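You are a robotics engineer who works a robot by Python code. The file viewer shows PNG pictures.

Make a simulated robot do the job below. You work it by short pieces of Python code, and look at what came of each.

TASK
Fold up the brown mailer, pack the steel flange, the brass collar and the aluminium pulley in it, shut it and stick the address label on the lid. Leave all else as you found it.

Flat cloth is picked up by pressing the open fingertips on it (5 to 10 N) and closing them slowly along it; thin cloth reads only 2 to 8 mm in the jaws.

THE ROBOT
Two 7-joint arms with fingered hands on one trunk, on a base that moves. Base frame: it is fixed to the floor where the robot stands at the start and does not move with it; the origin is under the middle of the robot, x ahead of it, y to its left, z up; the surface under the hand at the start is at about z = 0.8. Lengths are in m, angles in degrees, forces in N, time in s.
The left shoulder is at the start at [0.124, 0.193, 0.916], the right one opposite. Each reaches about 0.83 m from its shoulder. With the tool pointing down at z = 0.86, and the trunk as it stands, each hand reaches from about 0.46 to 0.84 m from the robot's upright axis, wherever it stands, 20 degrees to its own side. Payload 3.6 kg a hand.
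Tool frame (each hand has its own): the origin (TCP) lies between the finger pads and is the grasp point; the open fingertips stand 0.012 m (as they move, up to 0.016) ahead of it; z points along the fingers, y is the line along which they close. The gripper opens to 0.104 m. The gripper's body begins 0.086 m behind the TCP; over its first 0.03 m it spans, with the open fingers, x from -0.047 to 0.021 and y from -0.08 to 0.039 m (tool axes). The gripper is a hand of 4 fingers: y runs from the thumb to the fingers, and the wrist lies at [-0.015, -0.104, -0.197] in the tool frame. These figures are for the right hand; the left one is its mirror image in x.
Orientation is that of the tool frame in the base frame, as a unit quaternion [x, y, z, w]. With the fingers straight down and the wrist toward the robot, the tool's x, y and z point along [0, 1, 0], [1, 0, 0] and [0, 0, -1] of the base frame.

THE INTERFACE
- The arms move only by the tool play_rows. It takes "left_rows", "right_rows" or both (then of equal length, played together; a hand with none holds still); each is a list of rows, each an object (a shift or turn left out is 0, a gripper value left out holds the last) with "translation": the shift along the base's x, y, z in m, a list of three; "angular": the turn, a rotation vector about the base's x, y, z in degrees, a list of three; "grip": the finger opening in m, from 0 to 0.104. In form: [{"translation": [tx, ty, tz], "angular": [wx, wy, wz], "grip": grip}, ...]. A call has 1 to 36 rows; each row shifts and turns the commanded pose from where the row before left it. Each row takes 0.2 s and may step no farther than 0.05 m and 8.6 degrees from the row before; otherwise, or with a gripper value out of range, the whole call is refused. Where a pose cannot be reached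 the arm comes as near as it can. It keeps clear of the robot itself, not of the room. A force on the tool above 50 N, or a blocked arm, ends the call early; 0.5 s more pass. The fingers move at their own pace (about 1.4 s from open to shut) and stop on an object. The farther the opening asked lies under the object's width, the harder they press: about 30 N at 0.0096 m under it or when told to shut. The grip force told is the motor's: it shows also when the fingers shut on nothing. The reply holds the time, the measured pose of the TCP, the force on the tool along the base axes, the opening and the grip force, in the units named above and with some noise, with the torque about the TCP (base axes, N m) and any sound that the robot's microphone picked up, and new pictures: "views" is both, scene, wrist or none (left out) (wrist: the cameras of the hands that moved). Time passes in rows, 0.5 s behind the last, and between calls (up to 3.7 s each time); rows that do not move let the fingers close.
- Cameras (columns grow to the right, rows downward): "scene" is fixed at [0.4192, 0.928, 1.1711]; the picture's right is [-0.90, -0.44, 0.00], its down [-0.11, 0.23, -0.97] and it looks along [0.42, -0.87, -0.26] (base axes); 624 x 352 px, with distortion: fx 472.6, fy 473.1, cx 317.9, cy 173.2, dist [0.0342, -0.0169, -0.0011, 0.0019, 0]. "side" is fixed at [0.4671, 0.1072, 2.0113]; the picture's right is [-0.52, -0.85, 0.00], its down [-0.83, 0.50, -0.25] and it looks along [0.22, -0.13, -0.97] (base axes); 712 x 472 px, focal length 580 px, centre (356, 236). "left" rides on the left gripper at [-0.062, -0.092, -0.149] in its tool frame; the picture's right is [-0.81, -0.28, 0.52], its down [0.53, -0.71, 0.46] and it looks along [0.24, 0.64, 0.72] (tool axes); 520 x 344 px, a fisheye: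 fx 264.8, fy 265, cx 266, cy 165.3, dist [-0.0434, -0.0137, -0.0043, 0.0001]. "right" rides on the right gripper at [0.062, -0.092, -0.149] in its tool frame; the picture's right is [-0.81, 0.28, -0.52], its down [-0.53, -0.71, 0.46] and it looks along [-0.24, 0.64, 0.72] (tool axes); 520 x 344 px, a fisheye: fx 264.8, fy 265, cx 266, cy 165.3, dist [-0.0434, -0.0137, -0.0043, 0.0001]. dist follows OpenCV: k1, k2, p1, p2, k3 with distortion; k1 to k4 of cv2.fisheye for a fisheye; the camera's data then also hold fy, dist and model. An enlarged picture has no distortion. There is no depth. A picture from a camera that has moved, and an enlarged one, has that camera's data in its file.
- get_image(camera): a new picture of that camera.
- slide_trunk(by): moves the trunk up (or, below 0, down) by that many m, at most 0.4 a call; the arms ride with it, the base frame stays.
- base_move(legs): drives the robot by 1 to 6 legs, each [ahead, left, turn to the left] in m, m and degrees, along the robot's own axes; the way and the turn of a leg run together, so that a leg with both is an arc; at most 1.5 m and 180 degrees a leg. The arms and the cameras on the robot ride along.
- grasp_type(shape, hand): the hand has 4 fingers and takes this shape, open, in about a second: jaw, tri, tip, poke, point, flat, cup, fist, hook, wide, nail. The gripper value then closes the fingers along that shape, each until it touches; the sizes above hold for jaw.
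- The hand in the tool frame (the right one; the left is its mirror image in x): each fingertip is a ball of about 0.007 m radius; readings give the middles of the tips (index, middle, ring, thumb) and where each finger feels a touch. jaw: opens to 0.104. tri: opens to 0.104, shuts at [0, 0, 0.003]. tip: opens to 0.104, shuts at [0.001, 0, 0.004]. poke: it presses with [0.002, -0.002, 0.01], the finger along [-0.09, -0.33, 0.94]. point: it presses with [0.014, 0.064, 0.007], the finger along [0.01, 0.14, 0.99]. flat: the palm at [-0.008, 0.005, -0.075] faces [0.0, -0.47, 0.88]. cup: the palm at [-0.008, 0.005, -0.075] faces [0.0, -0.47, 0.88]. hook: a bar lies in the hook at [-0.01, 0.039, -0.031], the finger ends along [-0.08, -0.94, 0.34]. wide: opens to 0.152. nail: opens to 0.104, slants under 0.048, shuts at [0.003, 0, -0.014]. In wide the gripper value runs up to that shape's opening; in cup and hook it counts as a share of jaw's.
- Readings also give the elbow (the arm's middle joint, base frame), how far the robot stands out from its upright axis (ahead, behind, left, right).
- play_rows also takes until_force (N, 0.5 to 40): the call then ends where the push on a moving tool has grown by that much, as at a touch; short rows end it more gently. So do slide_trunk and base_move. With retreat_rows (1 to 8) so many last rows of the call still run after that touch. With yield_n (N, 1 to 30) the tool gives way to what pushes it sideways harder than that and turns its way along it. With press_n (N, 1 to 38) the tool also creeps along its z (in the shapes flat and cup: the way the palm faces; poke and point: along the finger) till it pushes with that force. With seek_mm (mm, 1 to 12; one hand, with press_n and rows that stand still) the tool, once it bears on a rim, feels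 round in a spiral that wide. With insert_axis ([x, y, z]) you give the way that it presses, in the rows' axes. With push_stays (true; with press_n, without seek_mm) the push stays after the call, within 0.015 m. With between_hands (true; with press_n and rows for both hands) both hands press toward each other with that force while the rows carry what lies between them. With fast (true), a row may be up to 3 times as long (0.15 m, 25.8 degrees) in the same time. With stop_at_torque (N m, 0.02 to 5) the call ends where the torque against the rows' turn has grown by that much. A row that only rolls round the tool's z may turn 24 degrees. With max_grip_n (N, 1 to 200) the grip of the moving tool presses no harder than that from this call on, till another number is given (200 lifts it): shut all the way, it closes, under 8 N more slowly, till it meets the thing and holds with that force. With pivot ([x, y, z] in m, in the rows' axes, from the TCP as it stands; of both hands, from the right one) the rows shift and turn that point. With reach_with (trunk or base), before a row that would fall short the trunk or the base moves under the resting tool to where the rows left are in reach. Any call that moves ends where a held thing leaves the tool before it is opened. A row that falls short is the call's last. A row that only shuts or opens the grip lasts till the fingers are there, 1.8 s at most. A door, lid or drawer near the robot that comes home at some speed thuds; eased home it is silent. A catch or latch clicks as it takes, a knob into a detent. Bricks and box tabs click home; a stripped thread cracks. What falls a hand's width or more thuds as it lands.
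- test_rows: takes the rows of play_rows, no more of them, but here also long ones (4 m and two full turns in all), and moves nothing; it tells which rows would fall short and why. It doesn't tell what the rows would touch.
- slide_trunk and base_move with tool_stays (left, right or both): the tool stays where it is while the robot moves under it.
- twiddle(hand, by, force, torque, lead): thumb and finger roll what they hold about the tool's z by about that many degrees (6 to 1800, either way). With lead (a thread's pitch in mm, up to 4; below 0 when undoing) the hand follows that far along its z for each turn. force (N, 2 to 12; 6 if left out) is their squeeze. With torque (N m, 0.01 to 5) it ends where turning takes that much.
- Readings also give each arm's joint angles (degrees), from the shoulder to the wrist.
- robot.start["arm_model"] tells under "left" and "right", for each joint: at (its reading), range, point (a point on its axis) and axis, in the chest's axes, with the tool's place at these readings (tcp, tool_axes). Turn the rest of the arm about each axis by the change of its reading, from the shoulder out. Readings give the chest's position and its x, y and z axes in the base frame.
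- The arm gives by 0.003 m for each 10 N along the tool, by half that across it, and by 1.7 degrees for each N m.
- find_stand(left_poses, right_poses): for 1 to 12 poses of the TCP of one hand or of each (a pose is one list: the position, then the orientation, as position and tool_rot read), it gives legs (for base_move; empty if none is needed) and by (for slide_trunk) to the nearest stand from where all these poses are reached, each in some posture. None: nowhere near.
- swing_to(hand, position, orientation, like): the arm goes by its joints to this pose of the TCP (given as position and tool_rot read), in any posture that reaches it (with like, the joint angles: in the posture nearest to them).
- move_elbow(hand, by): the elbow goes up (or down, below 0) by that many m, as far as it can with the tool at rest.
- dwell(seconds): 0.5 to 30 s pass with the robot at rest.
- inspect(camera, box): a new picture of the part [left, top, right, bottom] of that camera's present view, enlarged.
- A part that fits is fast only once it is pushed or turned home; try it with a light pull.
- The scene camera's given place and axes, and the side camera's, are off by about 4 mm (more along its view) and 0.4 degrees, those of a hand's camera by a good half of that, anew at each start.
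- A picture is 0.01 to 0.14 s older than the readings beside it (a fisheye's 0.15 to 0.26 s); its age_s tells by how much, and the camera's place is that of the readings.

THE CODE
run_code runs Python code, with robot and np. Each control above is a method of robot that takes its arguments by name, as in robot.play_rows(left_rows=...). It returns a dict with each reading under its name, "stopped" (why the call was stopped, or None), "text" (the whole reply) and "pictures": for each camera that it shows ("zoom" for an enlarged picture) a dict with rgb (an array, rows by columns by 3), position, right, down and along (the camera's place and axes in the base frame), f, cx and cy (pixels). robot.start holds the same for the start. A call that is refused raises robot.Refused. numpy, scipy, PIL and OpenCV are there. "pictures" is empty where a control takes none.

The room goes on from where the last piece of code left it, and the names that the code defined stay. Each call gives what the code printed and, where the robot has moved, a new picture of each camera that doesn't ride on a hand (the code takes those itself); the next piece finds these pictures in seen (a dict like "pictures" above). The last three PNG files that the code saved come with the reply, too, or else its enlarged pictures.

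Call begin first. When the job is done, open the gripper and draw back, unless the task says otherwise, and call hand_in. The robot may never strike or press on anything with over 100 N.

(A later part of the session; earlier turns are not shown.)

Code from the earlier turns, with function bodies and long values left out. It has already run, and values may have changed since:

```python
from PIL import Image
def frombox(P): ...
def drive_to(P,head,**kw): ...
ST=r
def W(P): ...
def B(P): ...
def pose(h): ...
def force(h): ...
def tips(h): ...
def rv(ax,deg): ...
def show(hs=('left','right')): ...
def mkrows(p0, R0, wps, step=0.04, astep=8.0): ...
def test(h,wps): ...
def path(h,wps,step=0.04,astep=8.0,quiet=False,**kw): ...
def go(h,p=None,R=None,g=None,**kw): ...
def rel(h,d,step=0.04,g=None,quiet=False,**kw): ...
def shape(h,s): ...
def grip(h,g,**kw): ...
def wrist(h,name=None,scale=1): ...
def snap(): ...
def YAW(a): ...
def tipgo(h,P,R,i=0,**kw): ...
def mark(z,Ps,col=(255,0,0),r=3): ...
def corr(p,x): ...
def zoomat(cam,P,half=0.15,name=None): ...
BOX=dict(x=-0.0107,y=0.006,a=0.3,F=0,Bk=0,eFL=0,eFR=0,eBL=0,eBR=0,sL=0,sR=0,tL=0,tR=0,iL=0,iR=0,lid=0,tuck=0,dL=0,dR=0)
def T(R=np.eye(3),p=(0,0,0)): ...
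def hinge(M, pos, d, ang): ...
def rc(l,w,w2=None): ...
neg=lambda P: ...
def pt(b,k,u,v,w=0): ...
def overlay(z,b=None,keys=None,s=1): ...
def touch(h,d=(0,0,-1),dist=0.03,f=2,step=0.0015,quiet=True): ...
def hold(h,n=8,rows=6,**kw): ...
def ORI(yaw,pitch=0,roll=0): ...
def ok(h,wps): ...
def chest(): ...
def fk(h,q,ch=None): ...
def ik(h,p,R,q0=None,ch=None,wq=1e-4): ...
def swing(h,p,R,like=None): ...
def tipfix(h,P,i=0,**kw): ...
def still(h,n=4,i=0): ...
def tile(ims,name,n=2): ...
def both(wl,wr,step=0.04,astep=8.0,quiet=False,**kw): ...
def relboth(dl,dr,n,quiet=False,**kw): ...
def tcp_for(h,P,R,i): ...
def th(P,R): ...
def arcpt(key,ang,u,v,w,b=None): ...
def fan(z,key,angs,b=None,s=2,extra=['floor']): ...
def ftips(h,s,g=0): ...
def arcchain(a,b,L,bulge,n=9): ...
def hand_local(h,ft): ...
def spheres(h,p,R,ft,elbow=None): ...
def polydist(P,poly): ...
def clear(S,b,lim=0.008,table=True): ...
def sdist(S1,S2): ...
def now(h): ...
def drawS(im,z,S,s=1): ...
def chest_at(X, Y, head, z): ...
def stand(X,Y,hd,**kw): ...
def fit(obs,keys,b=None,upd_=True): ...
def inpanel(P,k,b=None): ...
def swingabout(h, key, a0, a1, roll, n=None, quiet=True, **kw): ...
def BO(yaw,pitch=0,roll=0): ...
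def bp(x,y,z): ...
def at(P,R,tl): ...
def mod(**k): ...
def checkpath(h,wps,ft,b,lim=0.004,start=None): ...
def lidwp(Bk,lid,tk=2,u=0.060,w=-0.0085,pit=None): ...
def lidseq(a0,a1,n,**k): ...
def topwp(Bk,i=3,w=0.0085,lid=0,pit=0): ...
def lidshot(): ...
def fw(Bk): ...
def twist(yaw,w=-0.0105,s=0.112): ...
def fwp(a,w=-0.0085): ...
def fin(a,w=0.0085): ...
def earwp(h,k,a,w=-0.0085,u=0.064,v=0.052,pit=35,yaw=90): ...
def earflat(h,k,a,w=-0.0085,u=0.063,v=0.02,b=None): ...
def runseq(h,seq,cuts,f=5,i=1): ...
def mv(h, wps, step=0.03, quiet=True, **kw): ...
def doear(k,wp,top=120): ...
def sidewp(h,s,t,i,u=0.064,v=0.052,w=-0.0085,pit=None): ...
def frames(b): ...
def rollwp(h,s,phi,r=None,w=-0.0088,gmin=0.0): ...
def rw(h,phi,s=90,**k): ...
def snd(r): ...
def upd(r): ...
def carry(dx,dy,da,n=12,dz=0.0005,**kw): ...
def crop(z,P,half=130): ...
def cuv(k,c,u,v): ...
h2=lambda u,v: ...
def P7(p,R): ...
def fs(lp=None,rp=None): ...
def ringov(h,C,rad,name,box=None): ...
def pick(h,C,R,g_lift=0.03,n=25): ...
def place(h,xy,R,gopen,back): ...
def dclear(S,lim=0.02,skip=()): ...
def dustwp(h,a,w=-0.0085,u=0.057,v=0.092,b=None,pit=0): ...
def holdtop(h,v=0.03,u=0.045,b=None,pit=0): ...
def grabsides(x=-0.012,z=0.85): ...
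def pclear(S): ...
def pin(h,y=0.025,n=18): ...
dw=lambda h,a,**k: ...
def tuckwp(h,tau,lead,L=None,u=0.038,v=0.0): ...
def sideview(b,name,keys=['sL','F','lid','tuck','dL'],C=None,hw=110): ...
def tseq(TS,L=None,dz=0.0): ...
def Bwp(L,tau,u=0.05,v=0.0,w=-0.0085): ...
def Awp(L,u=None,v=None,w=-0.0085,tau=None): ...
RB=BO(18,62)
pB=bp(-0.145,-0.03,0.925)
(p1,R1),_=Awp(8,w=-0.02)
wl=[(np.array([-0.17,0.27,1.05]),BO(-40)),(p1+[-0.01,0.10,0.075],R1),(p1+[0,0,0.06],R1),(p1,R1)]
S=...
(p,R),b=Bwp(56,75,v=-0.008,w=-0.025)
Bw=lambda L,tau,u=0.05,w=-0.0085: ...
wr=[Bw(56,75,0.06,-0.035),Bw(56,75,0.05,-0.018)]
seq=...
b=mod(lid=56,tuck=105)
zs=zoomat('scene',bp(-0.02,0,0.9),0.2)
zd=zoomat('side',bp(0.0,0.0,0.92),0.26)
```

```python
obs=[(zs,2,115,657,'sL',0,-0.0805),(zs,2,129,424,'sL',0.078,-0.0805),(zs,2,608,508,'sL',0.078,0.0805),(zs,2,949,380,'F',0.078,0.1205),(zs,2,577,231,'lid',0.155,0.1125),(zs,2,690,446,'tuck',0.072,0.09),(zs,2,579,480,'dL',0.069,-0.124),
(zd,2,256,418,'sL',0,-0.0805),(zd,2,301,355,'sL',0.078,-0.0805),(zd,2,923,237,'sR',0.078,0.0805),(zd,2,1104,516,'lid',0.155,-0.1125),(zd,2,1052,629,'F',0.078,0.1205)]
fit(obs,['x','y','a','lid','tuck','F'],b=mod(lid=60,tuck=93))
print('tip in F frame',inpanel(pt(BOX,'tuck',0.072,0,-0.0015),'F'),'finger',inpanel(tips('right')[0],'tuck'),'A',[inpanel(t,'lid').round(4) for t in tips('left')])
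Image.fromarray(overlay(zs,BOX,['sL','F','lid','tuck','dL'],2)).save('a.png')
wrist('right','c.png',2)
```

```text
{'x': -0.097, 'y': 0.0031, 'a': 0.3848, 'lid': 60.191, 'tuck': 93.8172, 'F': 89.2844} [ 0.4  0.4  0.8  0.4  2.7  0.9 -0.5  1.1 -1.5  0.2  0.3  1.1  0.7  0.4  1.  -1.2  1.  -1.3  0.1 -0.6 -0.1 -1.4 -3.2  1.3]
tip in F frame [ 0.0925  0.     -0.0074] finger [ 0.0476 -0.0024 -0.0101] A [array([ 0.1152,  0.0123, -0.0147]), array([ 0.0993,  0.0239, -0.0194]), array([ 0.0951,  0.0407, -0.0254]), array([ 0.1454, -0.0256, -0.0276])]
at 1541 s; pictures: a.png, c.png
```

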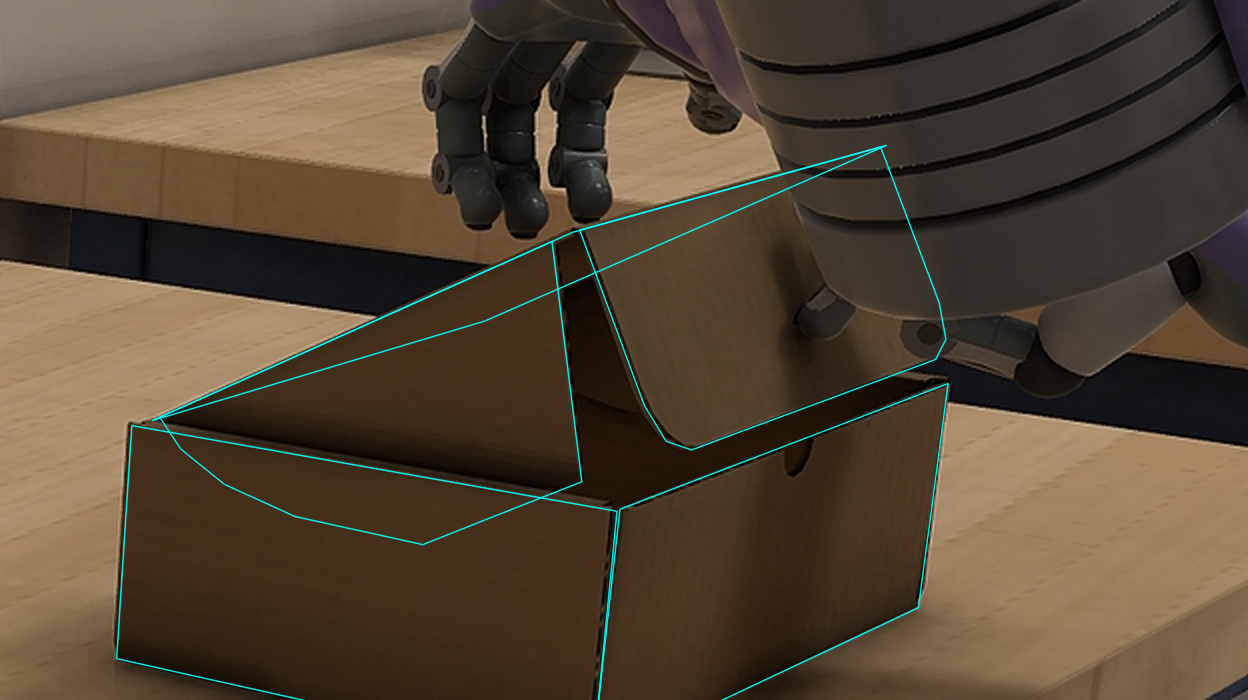

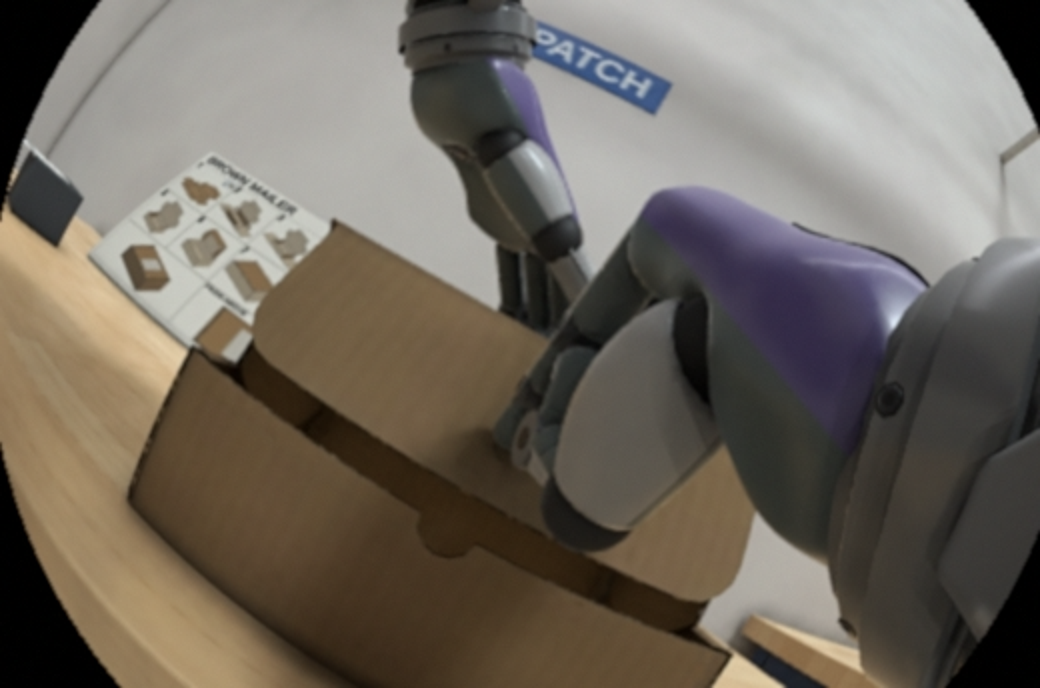

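```python
Rk=BO(-2,-5); ft=np.array(ST['left_fingertips']); ref=ft[:3].mean(0); print(ref)
pk=bp(0.079+0.017,0.003,0.866)-Rk@ref
p,R=pose('left')
wl=[(p+[0.02,0,0.02],R),(pk+[0.0,0,0.075],Rk),(pk,Rk)]
S=spheres('left',pk+[-0.009,0,0],Rk,ft); print(clear(S,BOX,0.02))
c=checkpath('left',wl,ft,BOX,lim=0.003)
for w in wl: print(sdist(spheres('left',*w,ft),now('right')))
if c and ok('left',wl):
    r=mv('left',wl,step=0.015,until_force=2.5)
    if not r['stopped']:
        touch('left',[-1,0,0],0.012,1.2,step=0.001); still('left',i=1); print([inpanel(t,'Bk').round(4) for t in tips('left')]); still('right')
zs=zoomat('scene',bp(-0.0,0,0.9),0.2); Image.fromarray(overlay(zs,BOX,['sL','F','lid','tuck','dL'],2)).save('a.png')
```

```text
[ 0.0103  0.0334 -0.0146]
Bk/ringtip:-3 Bk/idxtip:-2 Bk/midtip:2 lid/ringtip:5 lid/idxtip:5 Bk/ring:7 Bk/idx:8 lid/ring:9 lid/idx:10 lid/midtip:11 Bk/mid:13 lid/th:13 Bk/th:13 lid/mid:16 lid/thtip:16 Bk/thtip:16
clear
('th', 'mid', np.float64(0.065))
('flange', 'mid', np.float64(0.103))
('wrist', 'mid', np.float64(0.048))
every row is in reach
meanF [ 2.25  0.13 -0.2 ] tip [-0.0064  0.0079  0.8638] tool tip [0.0112, 0.0365, -0.0118] [[-0.0082, 0.0267, -0.0157], None, [0.0273, 0.0258, -0.015], None] 
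[array([ 0.0667, -0.0153, -0.0077]), array([ 0.0625,  0.0041, -0.011 ]), array([ 0.0678,  0.0213, -0.0065]), array([ 0.0904, -0.0571, -0.022 ])]
meanF [-1.1  -0.09  1.57] tip [-0.1801 -0.0007  0.9197] tool tip [0.0027, -0.006, 0.001] [[-0.0019, -0.0046, 0.0087], None, None, None]
at 1555 s; pictures: scene, side, a.png
```

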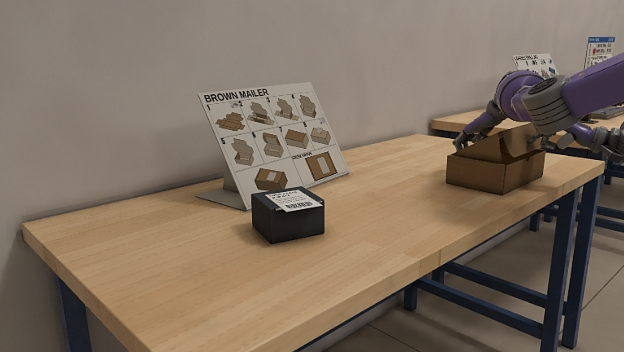

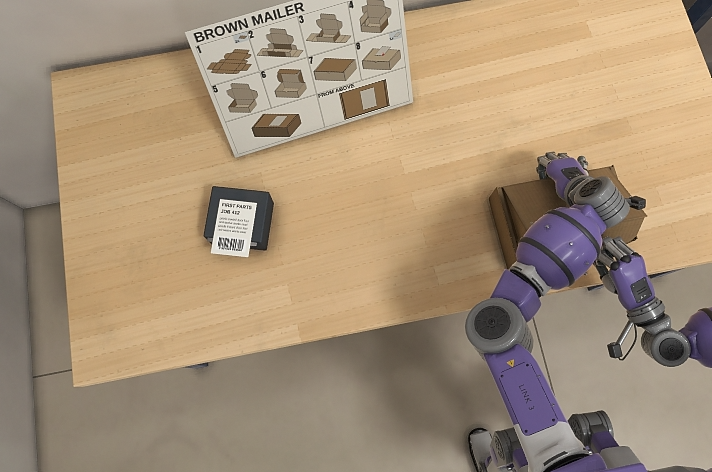

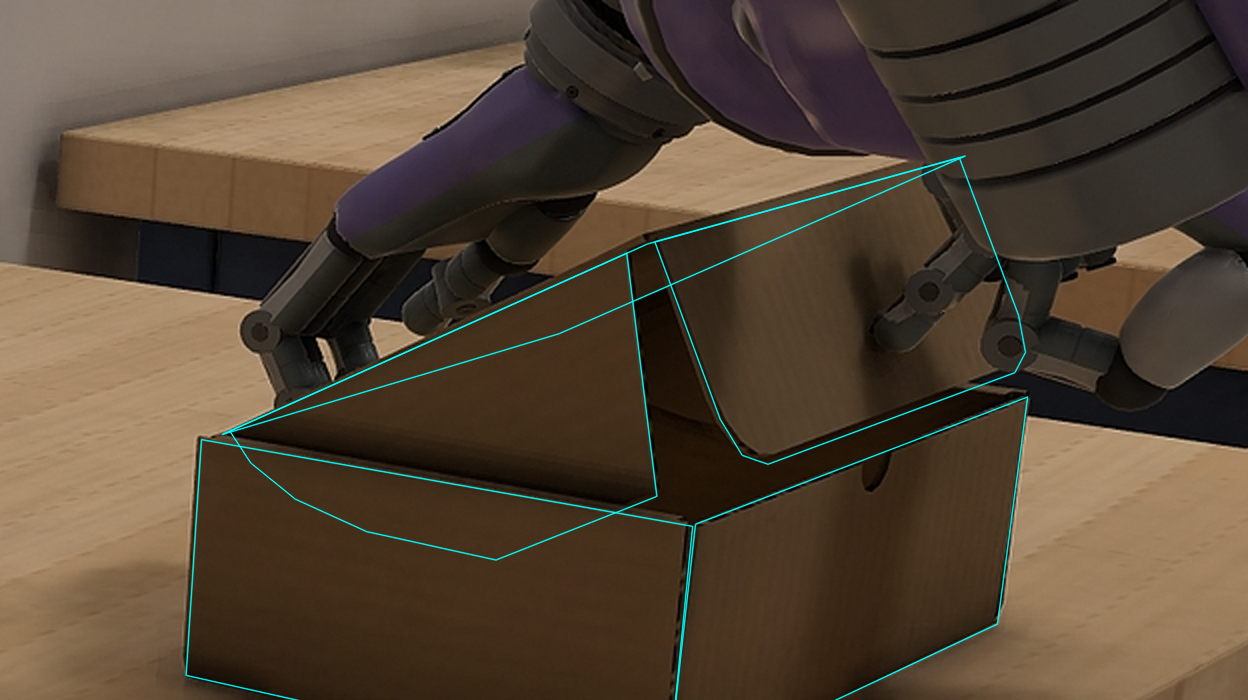

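```python
BOX.update(lid=59.2,tuck=95)
ftip=inpanel(tips('right')[0],'tuck'); print(ftip)
def dB(L,tau,u=None): return pt(mod(lid=L,tuck=tau),'tuck',*ftip)-pt(BOX,'tuck',*ftip)
pB0,RB0=pose('right')
res=runseq('right',[(pB0+dB(59.2,t),RB0) for t in (98,101,104,107)],[2],f=7,i=0); still('left',i=1)
b=mod(tuck=106)
zs=zoomat('scene',bp(-0.03,0,0.89),0.15); Image.fromarray(overlay(zs,b,['sL','F','lid','tuck','dL'],2)).save('a.png')
zd=zoomat('side',bp(-0.03,-0.05,0.9),0.16); Image.fromarray(overlay(zd,b,['sR','F','lid','tuck'],2)).save('b.png')
```

```text
[ 0.0495 -0.0033 -0.0095]
meanF [-2.76 -0.49  1.41] tip [-0.1694 -0.0006  0.9224] tool tip [0.002, 0.0023, 0.0038] [[-0.0043, 0.0039, 0.0104], None, None, None] 
meanF [-3.15 -1.32  1.75] tip [-0.1661 -0.0002  0.9188] tool tip [0.0023, 0.001, 0.0027] [[-0.0042, 0.0051, 0.0091], None, None, None] 
meanF [ 2.44  0.04 -0.21] tip [-0.0066  0.0079  0.8638] tool tip [0.0112, 0.0365, -0.0118] [[-0.0082, 0.0268, -0.016], None, [0.0283, 0.0262, -0.0147], None]
at 1559 s; pictures: scene, side, a.png, b.png
```

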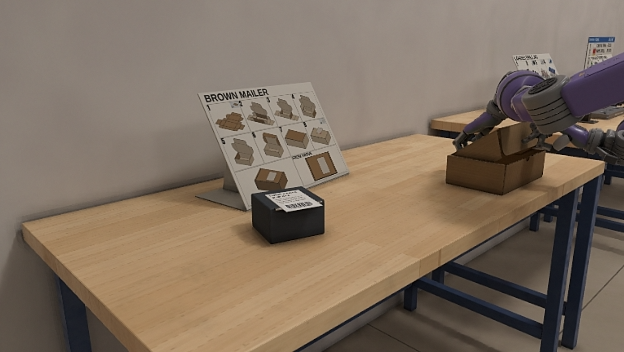

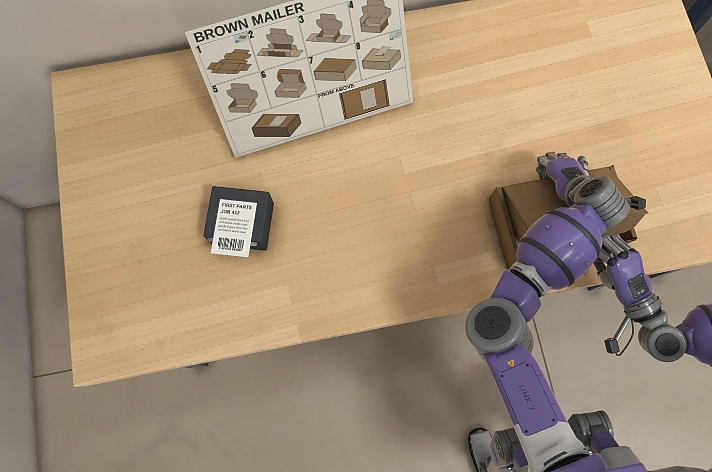

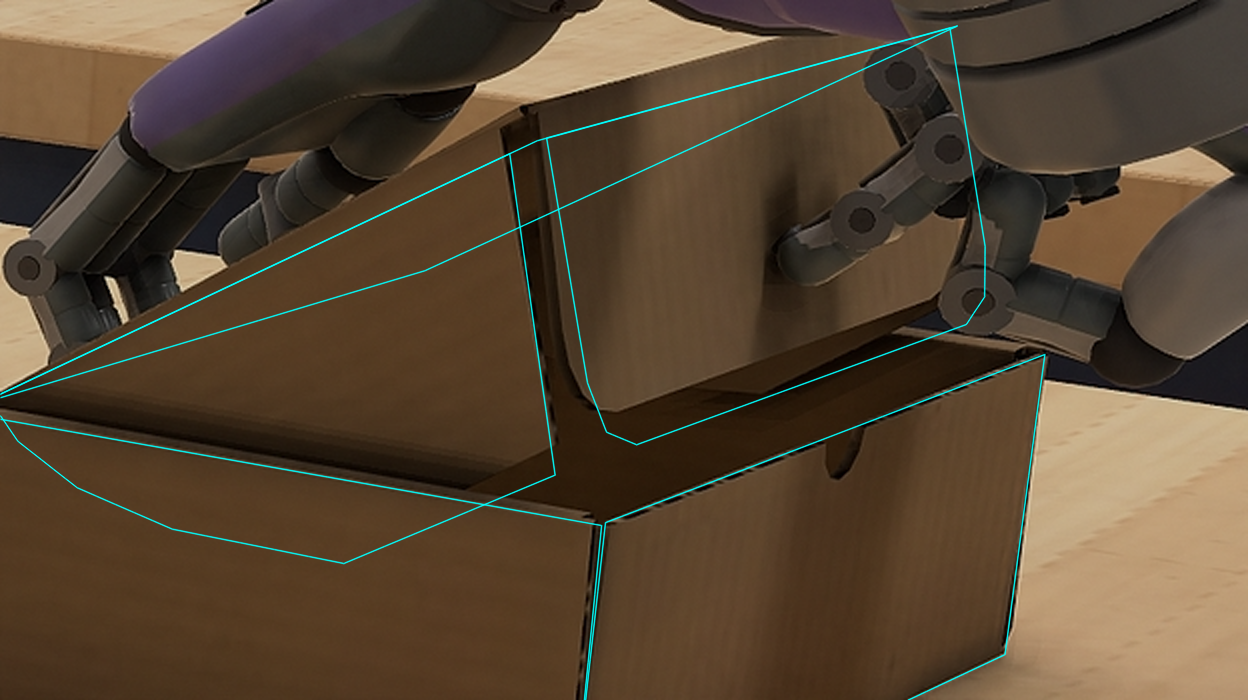

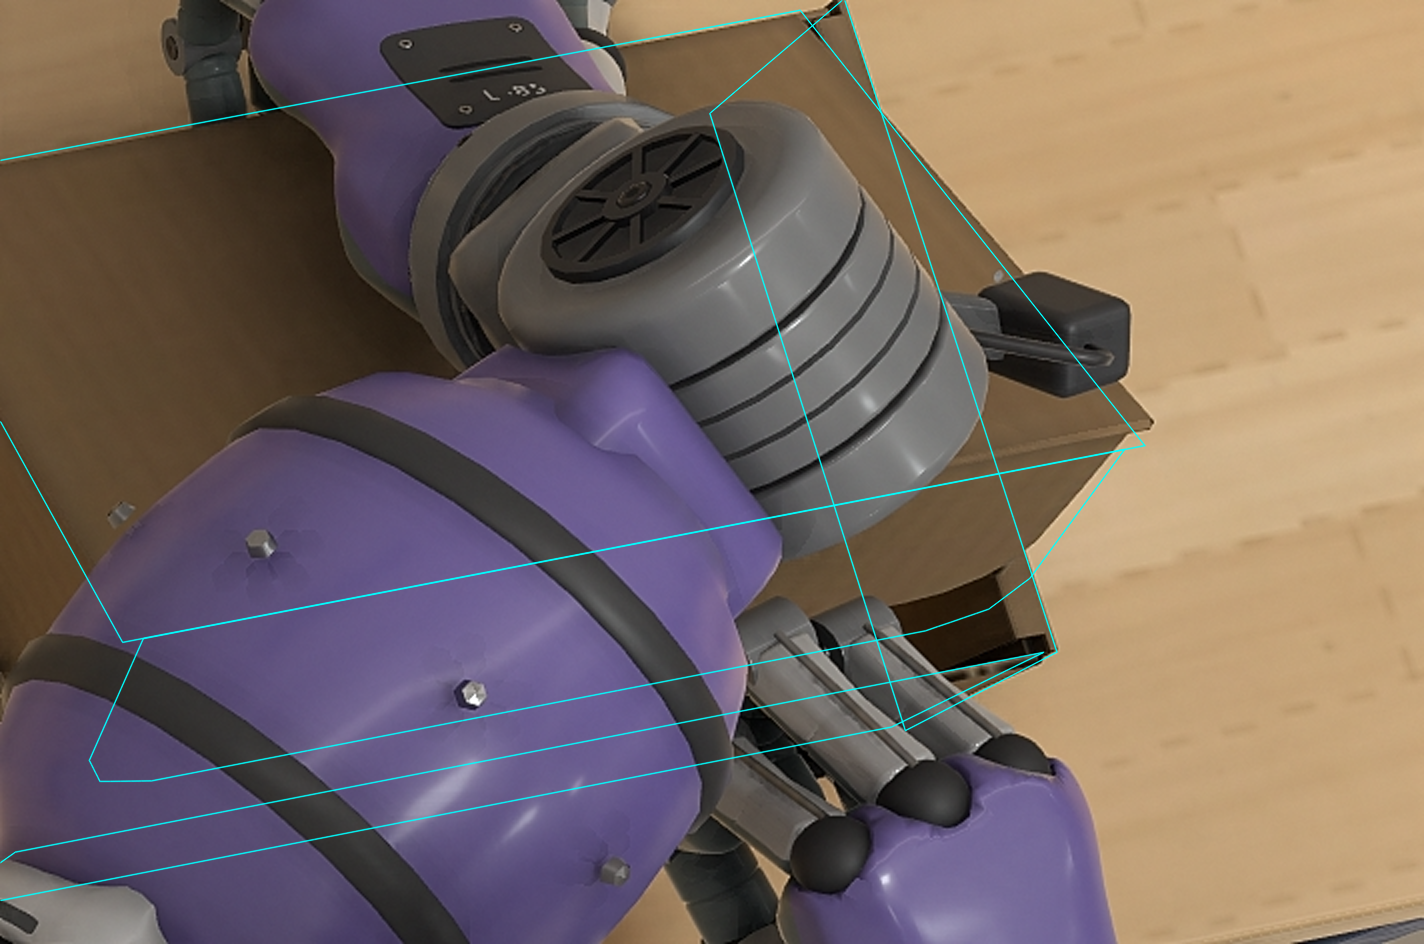

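```python
fit([(zs,2,526,108,'lid',0.155,0.1125),(zs,2,618,411,'tuck',0.072,0.09),(zd,2,1153,423,'lid',0.155,-0.1125)],['lid','tuck'],b=mod(lid=56,tuck=110))
ftip=inpanel(tips('right')[0],'tuck'); print(ftip,inpanel(pt(BOX,'tuck',0.072,0,-0.0015),'F'))
pB0,RB0=pose('right'); L0=BOX['lid']; T0=BOX['tuck']
res=runseq('right',[(pB0+dB(L0+d,T0-0.4*d),RB0) for d in (1,2,3)],[],f=7,i=0); still('left',i=1)
b=mod(lid=L0+3,tuck=T0-1.2)
zs=zoomat('scene',bp(-0.03,0,0.89),0.15); Image.fromarray(overlay(zs,b,['sL','F','lid','tuck','dL'],2)).save('a.png')
```

```text
{'lid': 56.4508, 'tuck': 109.3202} [-1.   0.5  0.1  0.8 -0.1 -1. ]
[ 0.051  -0.0028 -0.0076] [ 0.0954 -0.      0.0117]
meanF [-2.37 -0.23  1.49] tip [-0.1696  0.0022  0.914 ] tool tip [0.0025, 0.0012, 0.003] [[-0.0044, 0.0038, 0.0106], None, None, None] 
meanF [ 2.06 -0.16 -0.11] tip [-0.0064  0.008   0.8639] tool tip [0.0112, 0.0365, -0.0118] [[-0.0078, 0.0276, -0.0163], None, [0.028, 0.0264, -0.0155], None]
at 1563 s; pictures: scene, side, a.png
```

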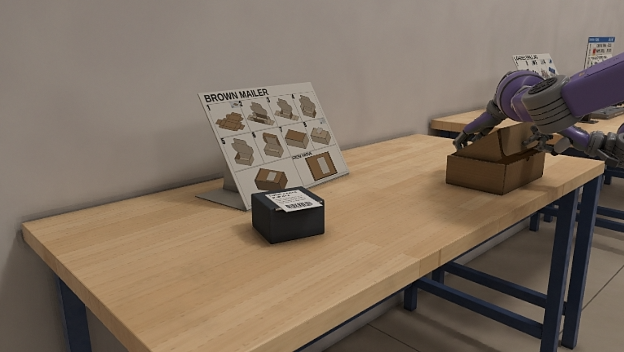

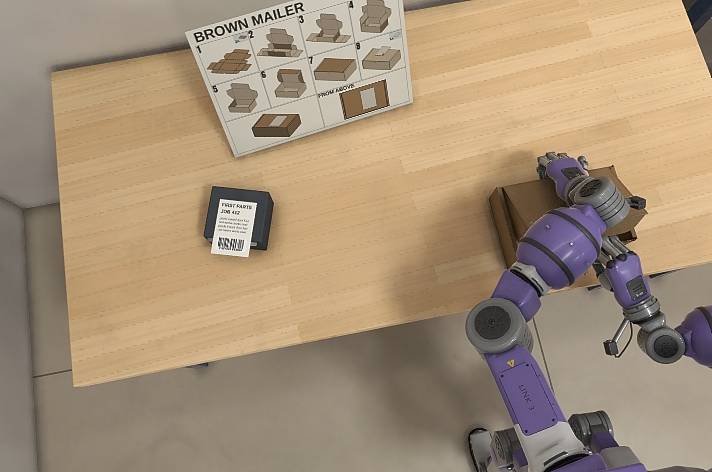

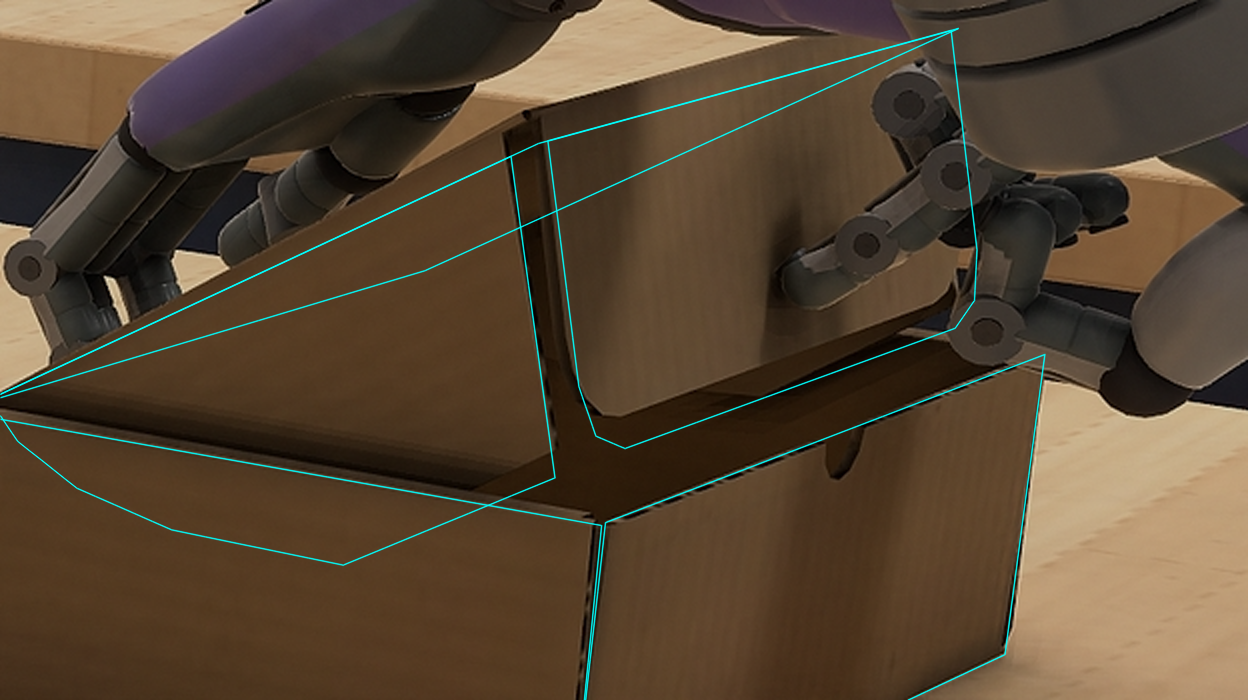

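```python
BOX.update(lid=56.8,tuck=108.5)
def A2(L,u=0.085,v=0.022,w=-0.0085,yaw=-28):
    b=mod(lid=L); M=frames(b)['lid']; R=BO(yaw,3); ft=np.array(ftips('left','hook'))
    t=ft[:3]@R.T@M[:3,:3]; ref=t[t[:,2].argmax()].copy(); ref[1]=t[:,1].mean()
    return (M[:3,3]+M[:3,:3]@(np.array([u,v,w])-ref),R)
p,R=pose('left'); ft=ftips('left','hook')
wl=[(p+[0.003,0,0.03],R),A2(56.8,u=0.04,w=-0.02,yaw=-15),A2(56.8,w=-0.016)]
c=checkpath('left',wl,ft,BOX,lim=0.003); print([sdist(spheres('left',*w,ft),now('right')) for w in wl+[A2(70)]])
if ok('left',wl):
    r=path('left',wl,step=0.012,quiet=True); still('right'); print(inpanel(tips('left')[0],'lid'))
    n=frames(BOX)['lid'][:3,2]
    touch('left',n,0.012,1.2,step=0.001); still('left'); still('right')
zs=zoomat('scene',bp(-0.03,0,0.89),0.15); Image.fromarray(overlay(zs,BOX,['sL','F','lid','tuck','dL'],2)).save('a.png')
zd=zoomat('side',bp(-0.0,-0.0,0.9),0.22); Image.fromarray(overlay(zd,BOX,['sR','sL','F','lid','tuck'],2)).save('b.png')
```

```text
wp0 0.33 Bk/ringtip:0 lid/ringtip:0 Bk/idxtip:0 lid/idxtip:1
[('wrist', 'mid', np.float64(0.071)), ('cam', 'mid', np.float64(0.039)), ('th', 'mid', np.float64(0.061)), ('th', 'mid', np.float64(0.035))]
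every row is in reach
meanF [-2.5  -0.39  1.07] tip [-0.168   0.002   0.9159] tool tip [0.0017, 0.0036, 0.0037] [[-0.0039, 0.0069, 0.0104], None, None, None] 
[ 0.0873  0.0052 -0.0144]
meanF [-0.05 -0.15 -0.06] tip [-0.0842  0.011   0.9362] tool tip [-0.0074, 0.033, -0.0155] None 
meanF [-2.38  0.3   1.1 ] tip [-0.1685  0.0008  0.9148] tool tip [0.0013, 0.0026, 0.0041] [[-0.0035, 0.0057, 0.0097], None, None, None]
at 1571 s; pictures: scene, side, a.png, b.png
```

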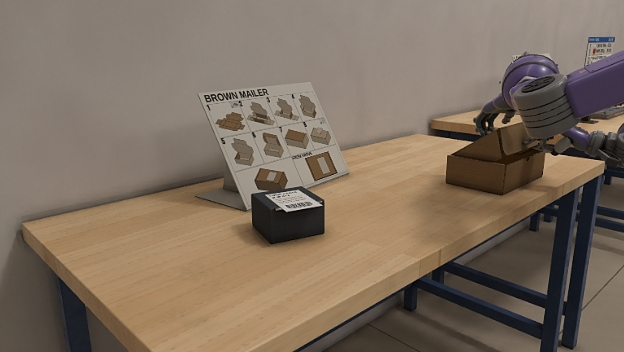

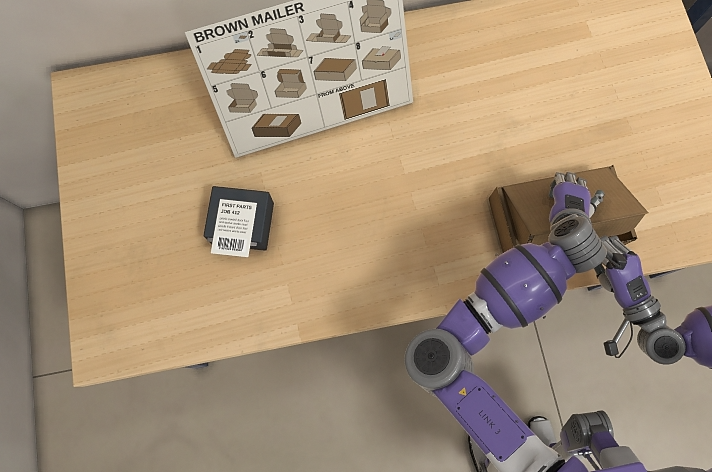

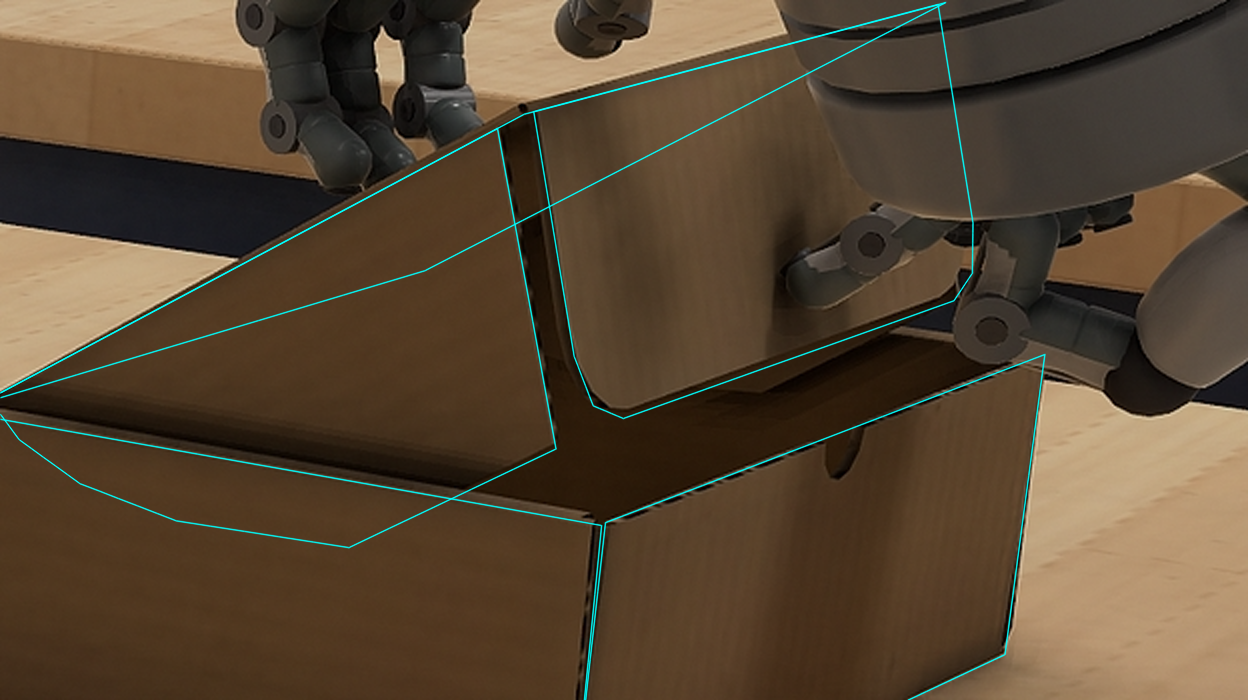

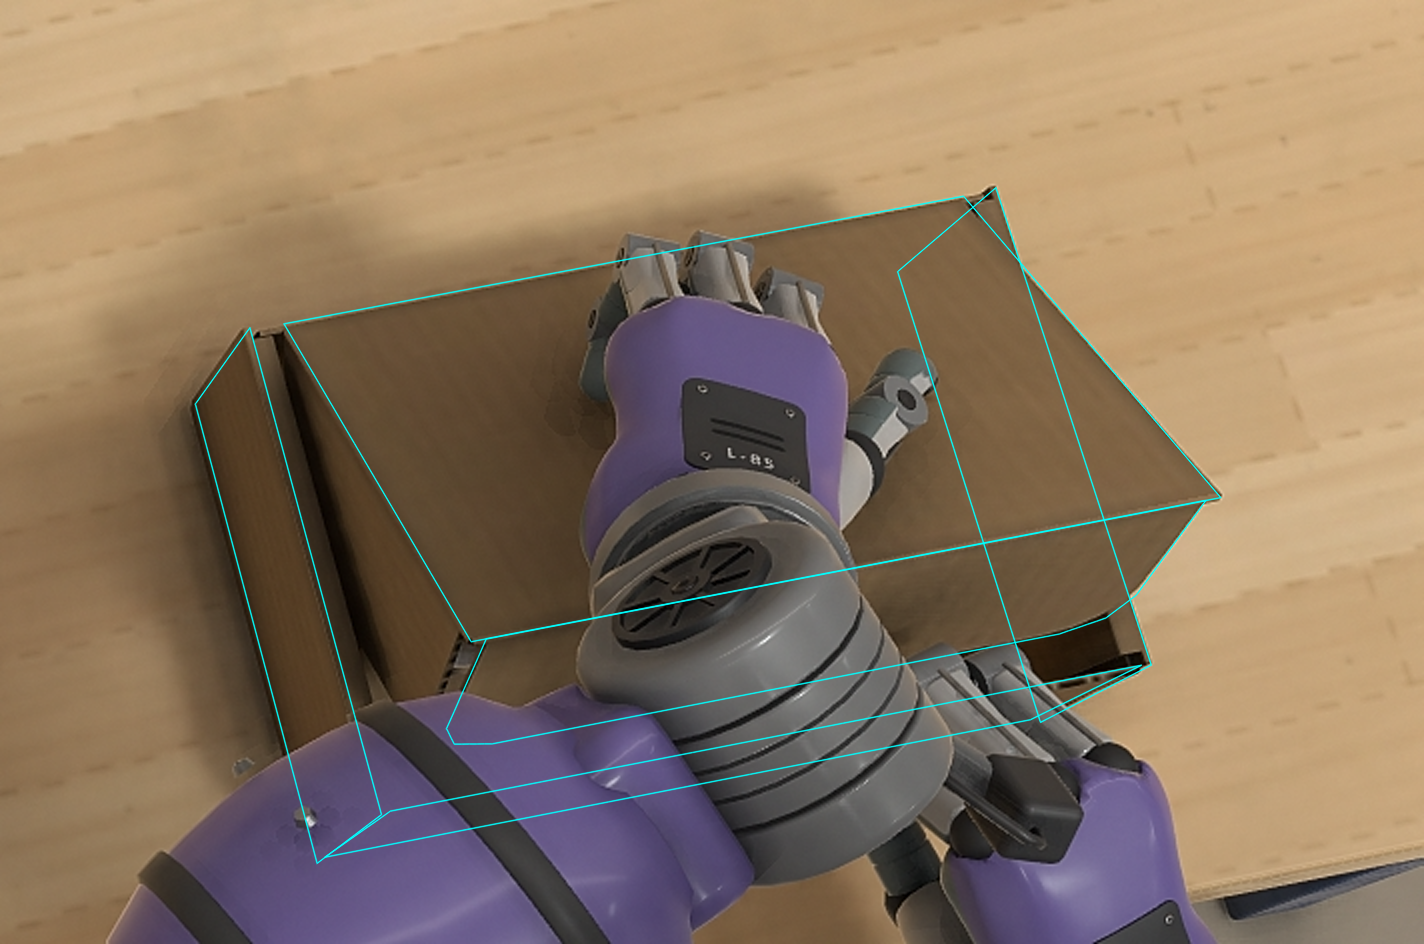

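```python
path('left',[A2(56.3),A2(58),A2(60)],step=0.0015,quiet=True,until_force=7); still('left'); still('right')
pB0,RB0=pose('right'); t0=pB0+RB0@np.array([0.002,0.0015,0.0035])
def Bt(L,tau,u): return (pB0+pt(mod(lid=L,tuck=tau),'tuck',u,-0.003,-0.0085)-t0,RB0)
print(inpanel(t0,'tuck',mod(lid=60,tuck=108)),Bt(62,107,0.048)[0]-pB0,Bt(64,106,0.046)[0]-pB0)
r=both([A2(L) for L in (61,62,63,64)],[Bt(L,t,u) for L,t,u in [(61,107.5,0.048),(62,107,0.047),(63,106.5,0.046),(64,106,0.045)]],quiet=True,until_force=7); print(r['stopped']); still('left'); still('right')
b=mod(lid=64,tuck=106)
zs=zoomat('scene',bp(-0.03,0,0.89),0.15); Image.fromarray(overlay(zs,b,['sL','F','lid','tuck','dL'],2)).save('a.png')
wrist('right','c.png',2)
```

```text
meanF [ 2.98 -0.92  2.79] tip [-0.0865  0.0085  0.9327] tool tip [-0.0085, 0.0331, -0.0165] [[-0.012, 0.0285, -0.0091], None, None, None] 
meanF [-2.52 -0.16 -0.59] tip [-0.1681  0.0014  0.9151] tool tip [0.0018, 0.0035, 0.0042] [[-0.0043, 0.006, 0.01], None, None, None] 
[ 0.0474 -0.0015 -0.0088] [-0.0017 -0.0015 -0.0056] [-0.003  -0.0015 -0.0088]
None
meanF [ 0.29 -0.06  2.59] tip [-0.0903  0.0088  0.9264] tool tip [-0.0081, 0.0336, -0.0167] [[-0.012, 0.0287, -0.0103], None, None, None] 
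meanF [-3.04 -0.21 -0.09] tip [-0.1703  0.0004  0.9067] tool tip [0.0024, 0.0036, 0.0041] [[-0.0033, 0.006, 0.0098], None, None, None]
at 1578 s; pictures: scene, side, a.png, c.png
```

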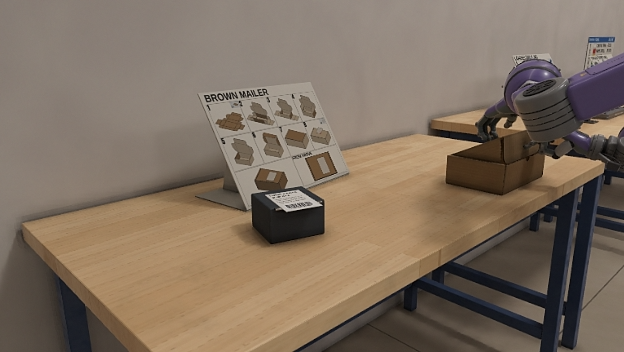

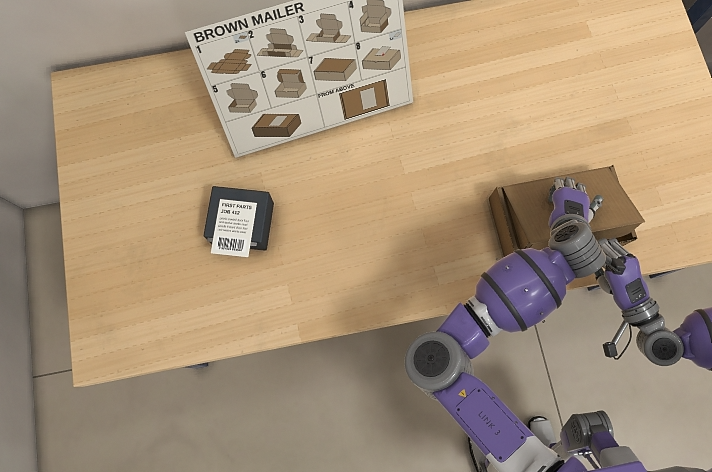

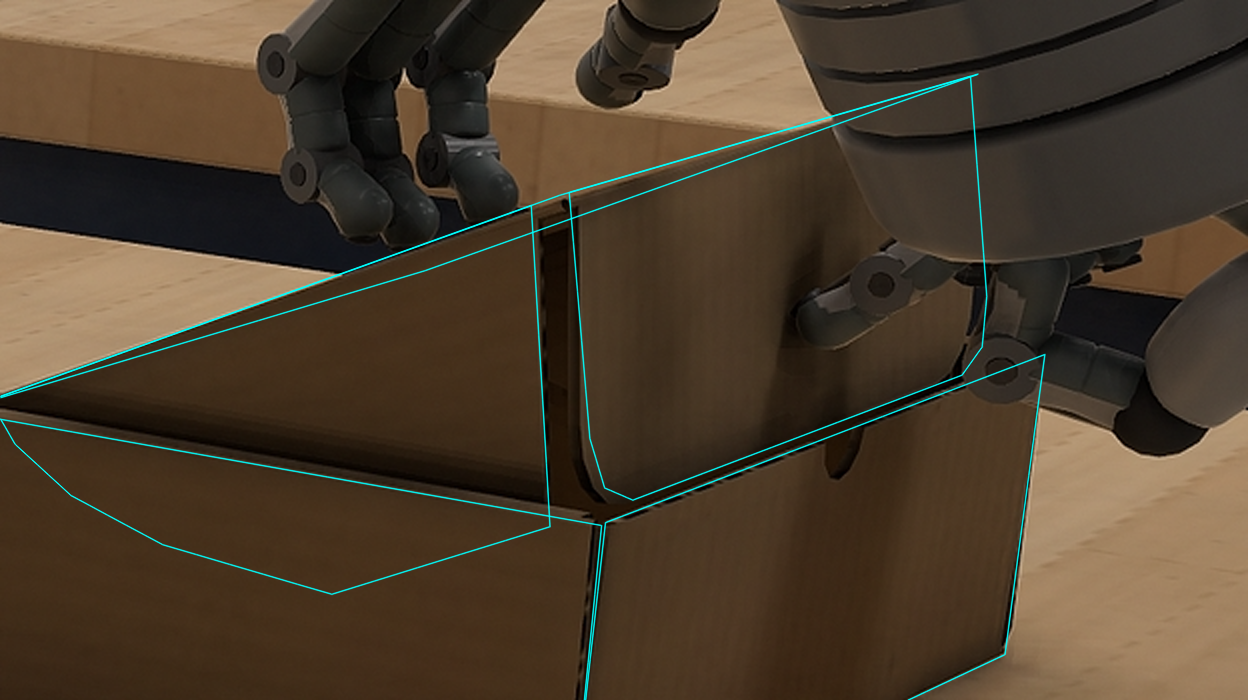

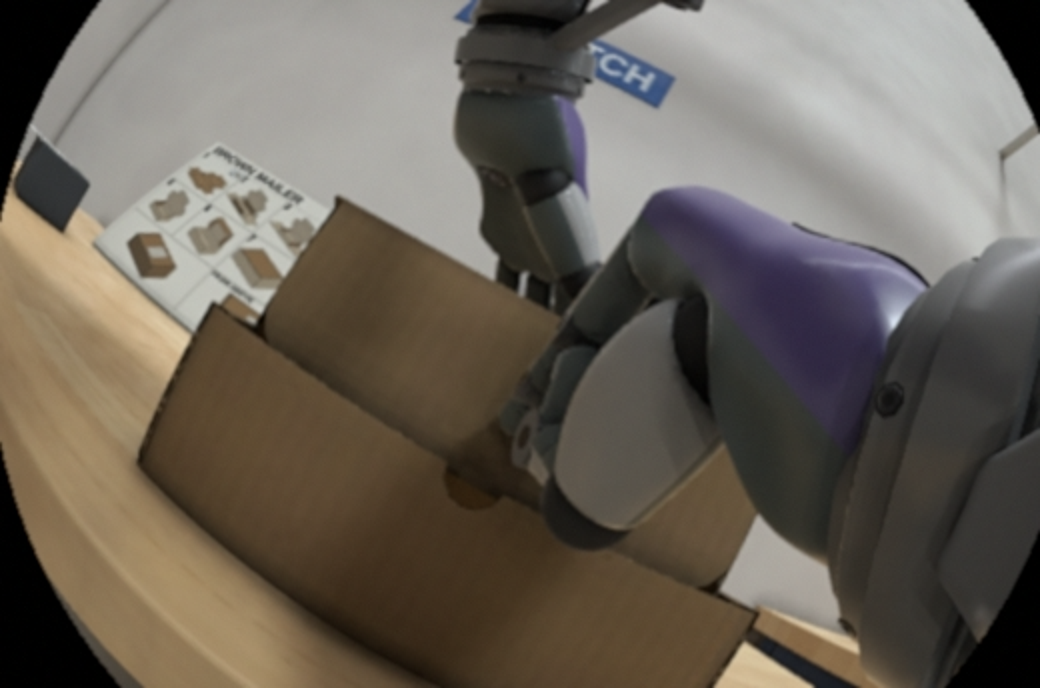

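```python
PL=[(65,105.5,0.044),(66,105,0.042),(67,104.5,0.04),(68,104,0.038),(69,103.5,0.036),(70,103,0.034)]
for L,t,u in PL[::5]:
    b=mod(lid=L,tuck=t); S=spheres('right',*Bt(L,t,u),np.array(ST['right_fingertips'])); print(clear(S,b,0.015),inpanel(pt(b,'tuck',0.072,0,-0.0015),'F',b).round(4),sdist(S,spheres('left',*A2(L),ftips('left','hook'))))
r=both([A2(L) for L,t,u in PL],[Bt(*x) for x in PL],quiet=True,until_force=7); print(r['stopped']); still('left'); still('right')
if not r['stopped']:
    p,R=pose('right'); r=path('right',[(p+[-0.012,0,0.002],R),(p+[-0.03,-0.005,0.008],R)],step=0.003,quiet=True); still('left'); still('right')
b=mod(lid=70,tuck=100)
zs=zoomat('scene',bp(-0.03,0,0.89),0.15); Image.fromarray(overlay(zs,b,['sL','F','lid','tuck','dL'],2)).save('a.png')
wrist('right','c.png',2)
```

```text
tuck/idxtip:-1 tuck/idx:8 [ 0.074  -0.      0.0057] ('mid', 'th', np.float64(0.054))
tuck/idxtip:-1 tuck/idx:8 F/idxtip:15 [ 0.0611 -0.      0.0034] ('mid', 'th', np.float64(0.044))
None
meanF [ 2.53 -0.46  2.87] tip [-0.1045  0.0102  0.9245] tool tip [-0.0082, 0.033, -0.0176] [None, [0.0059, 0.0327, -0.005], None, None] 
meanF [-3.38 -0.14 -0.94] tip [-0.1739 -0.001   0.9009] tool tip [0.0012, 0.0025, 0.0042] [[-0.0037, 0.0053, 0.0106], None, None, None] 
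meanF [-0.15  0.22  0.63] tip [-0.1053  0.011   0.9225] tool tip [-0.0082, 0.033, -0.0176] [None, [0.0062, 0.0329, -0.0042], None, None] 
meanF [-0.29 -0.09  0.01] tip [-0.2053 -0.0053  0.9093] tool tip [0.0023, 0.0007, 0.003] None
at 1587 s; pictures: scene, side, a.png, c.png
```

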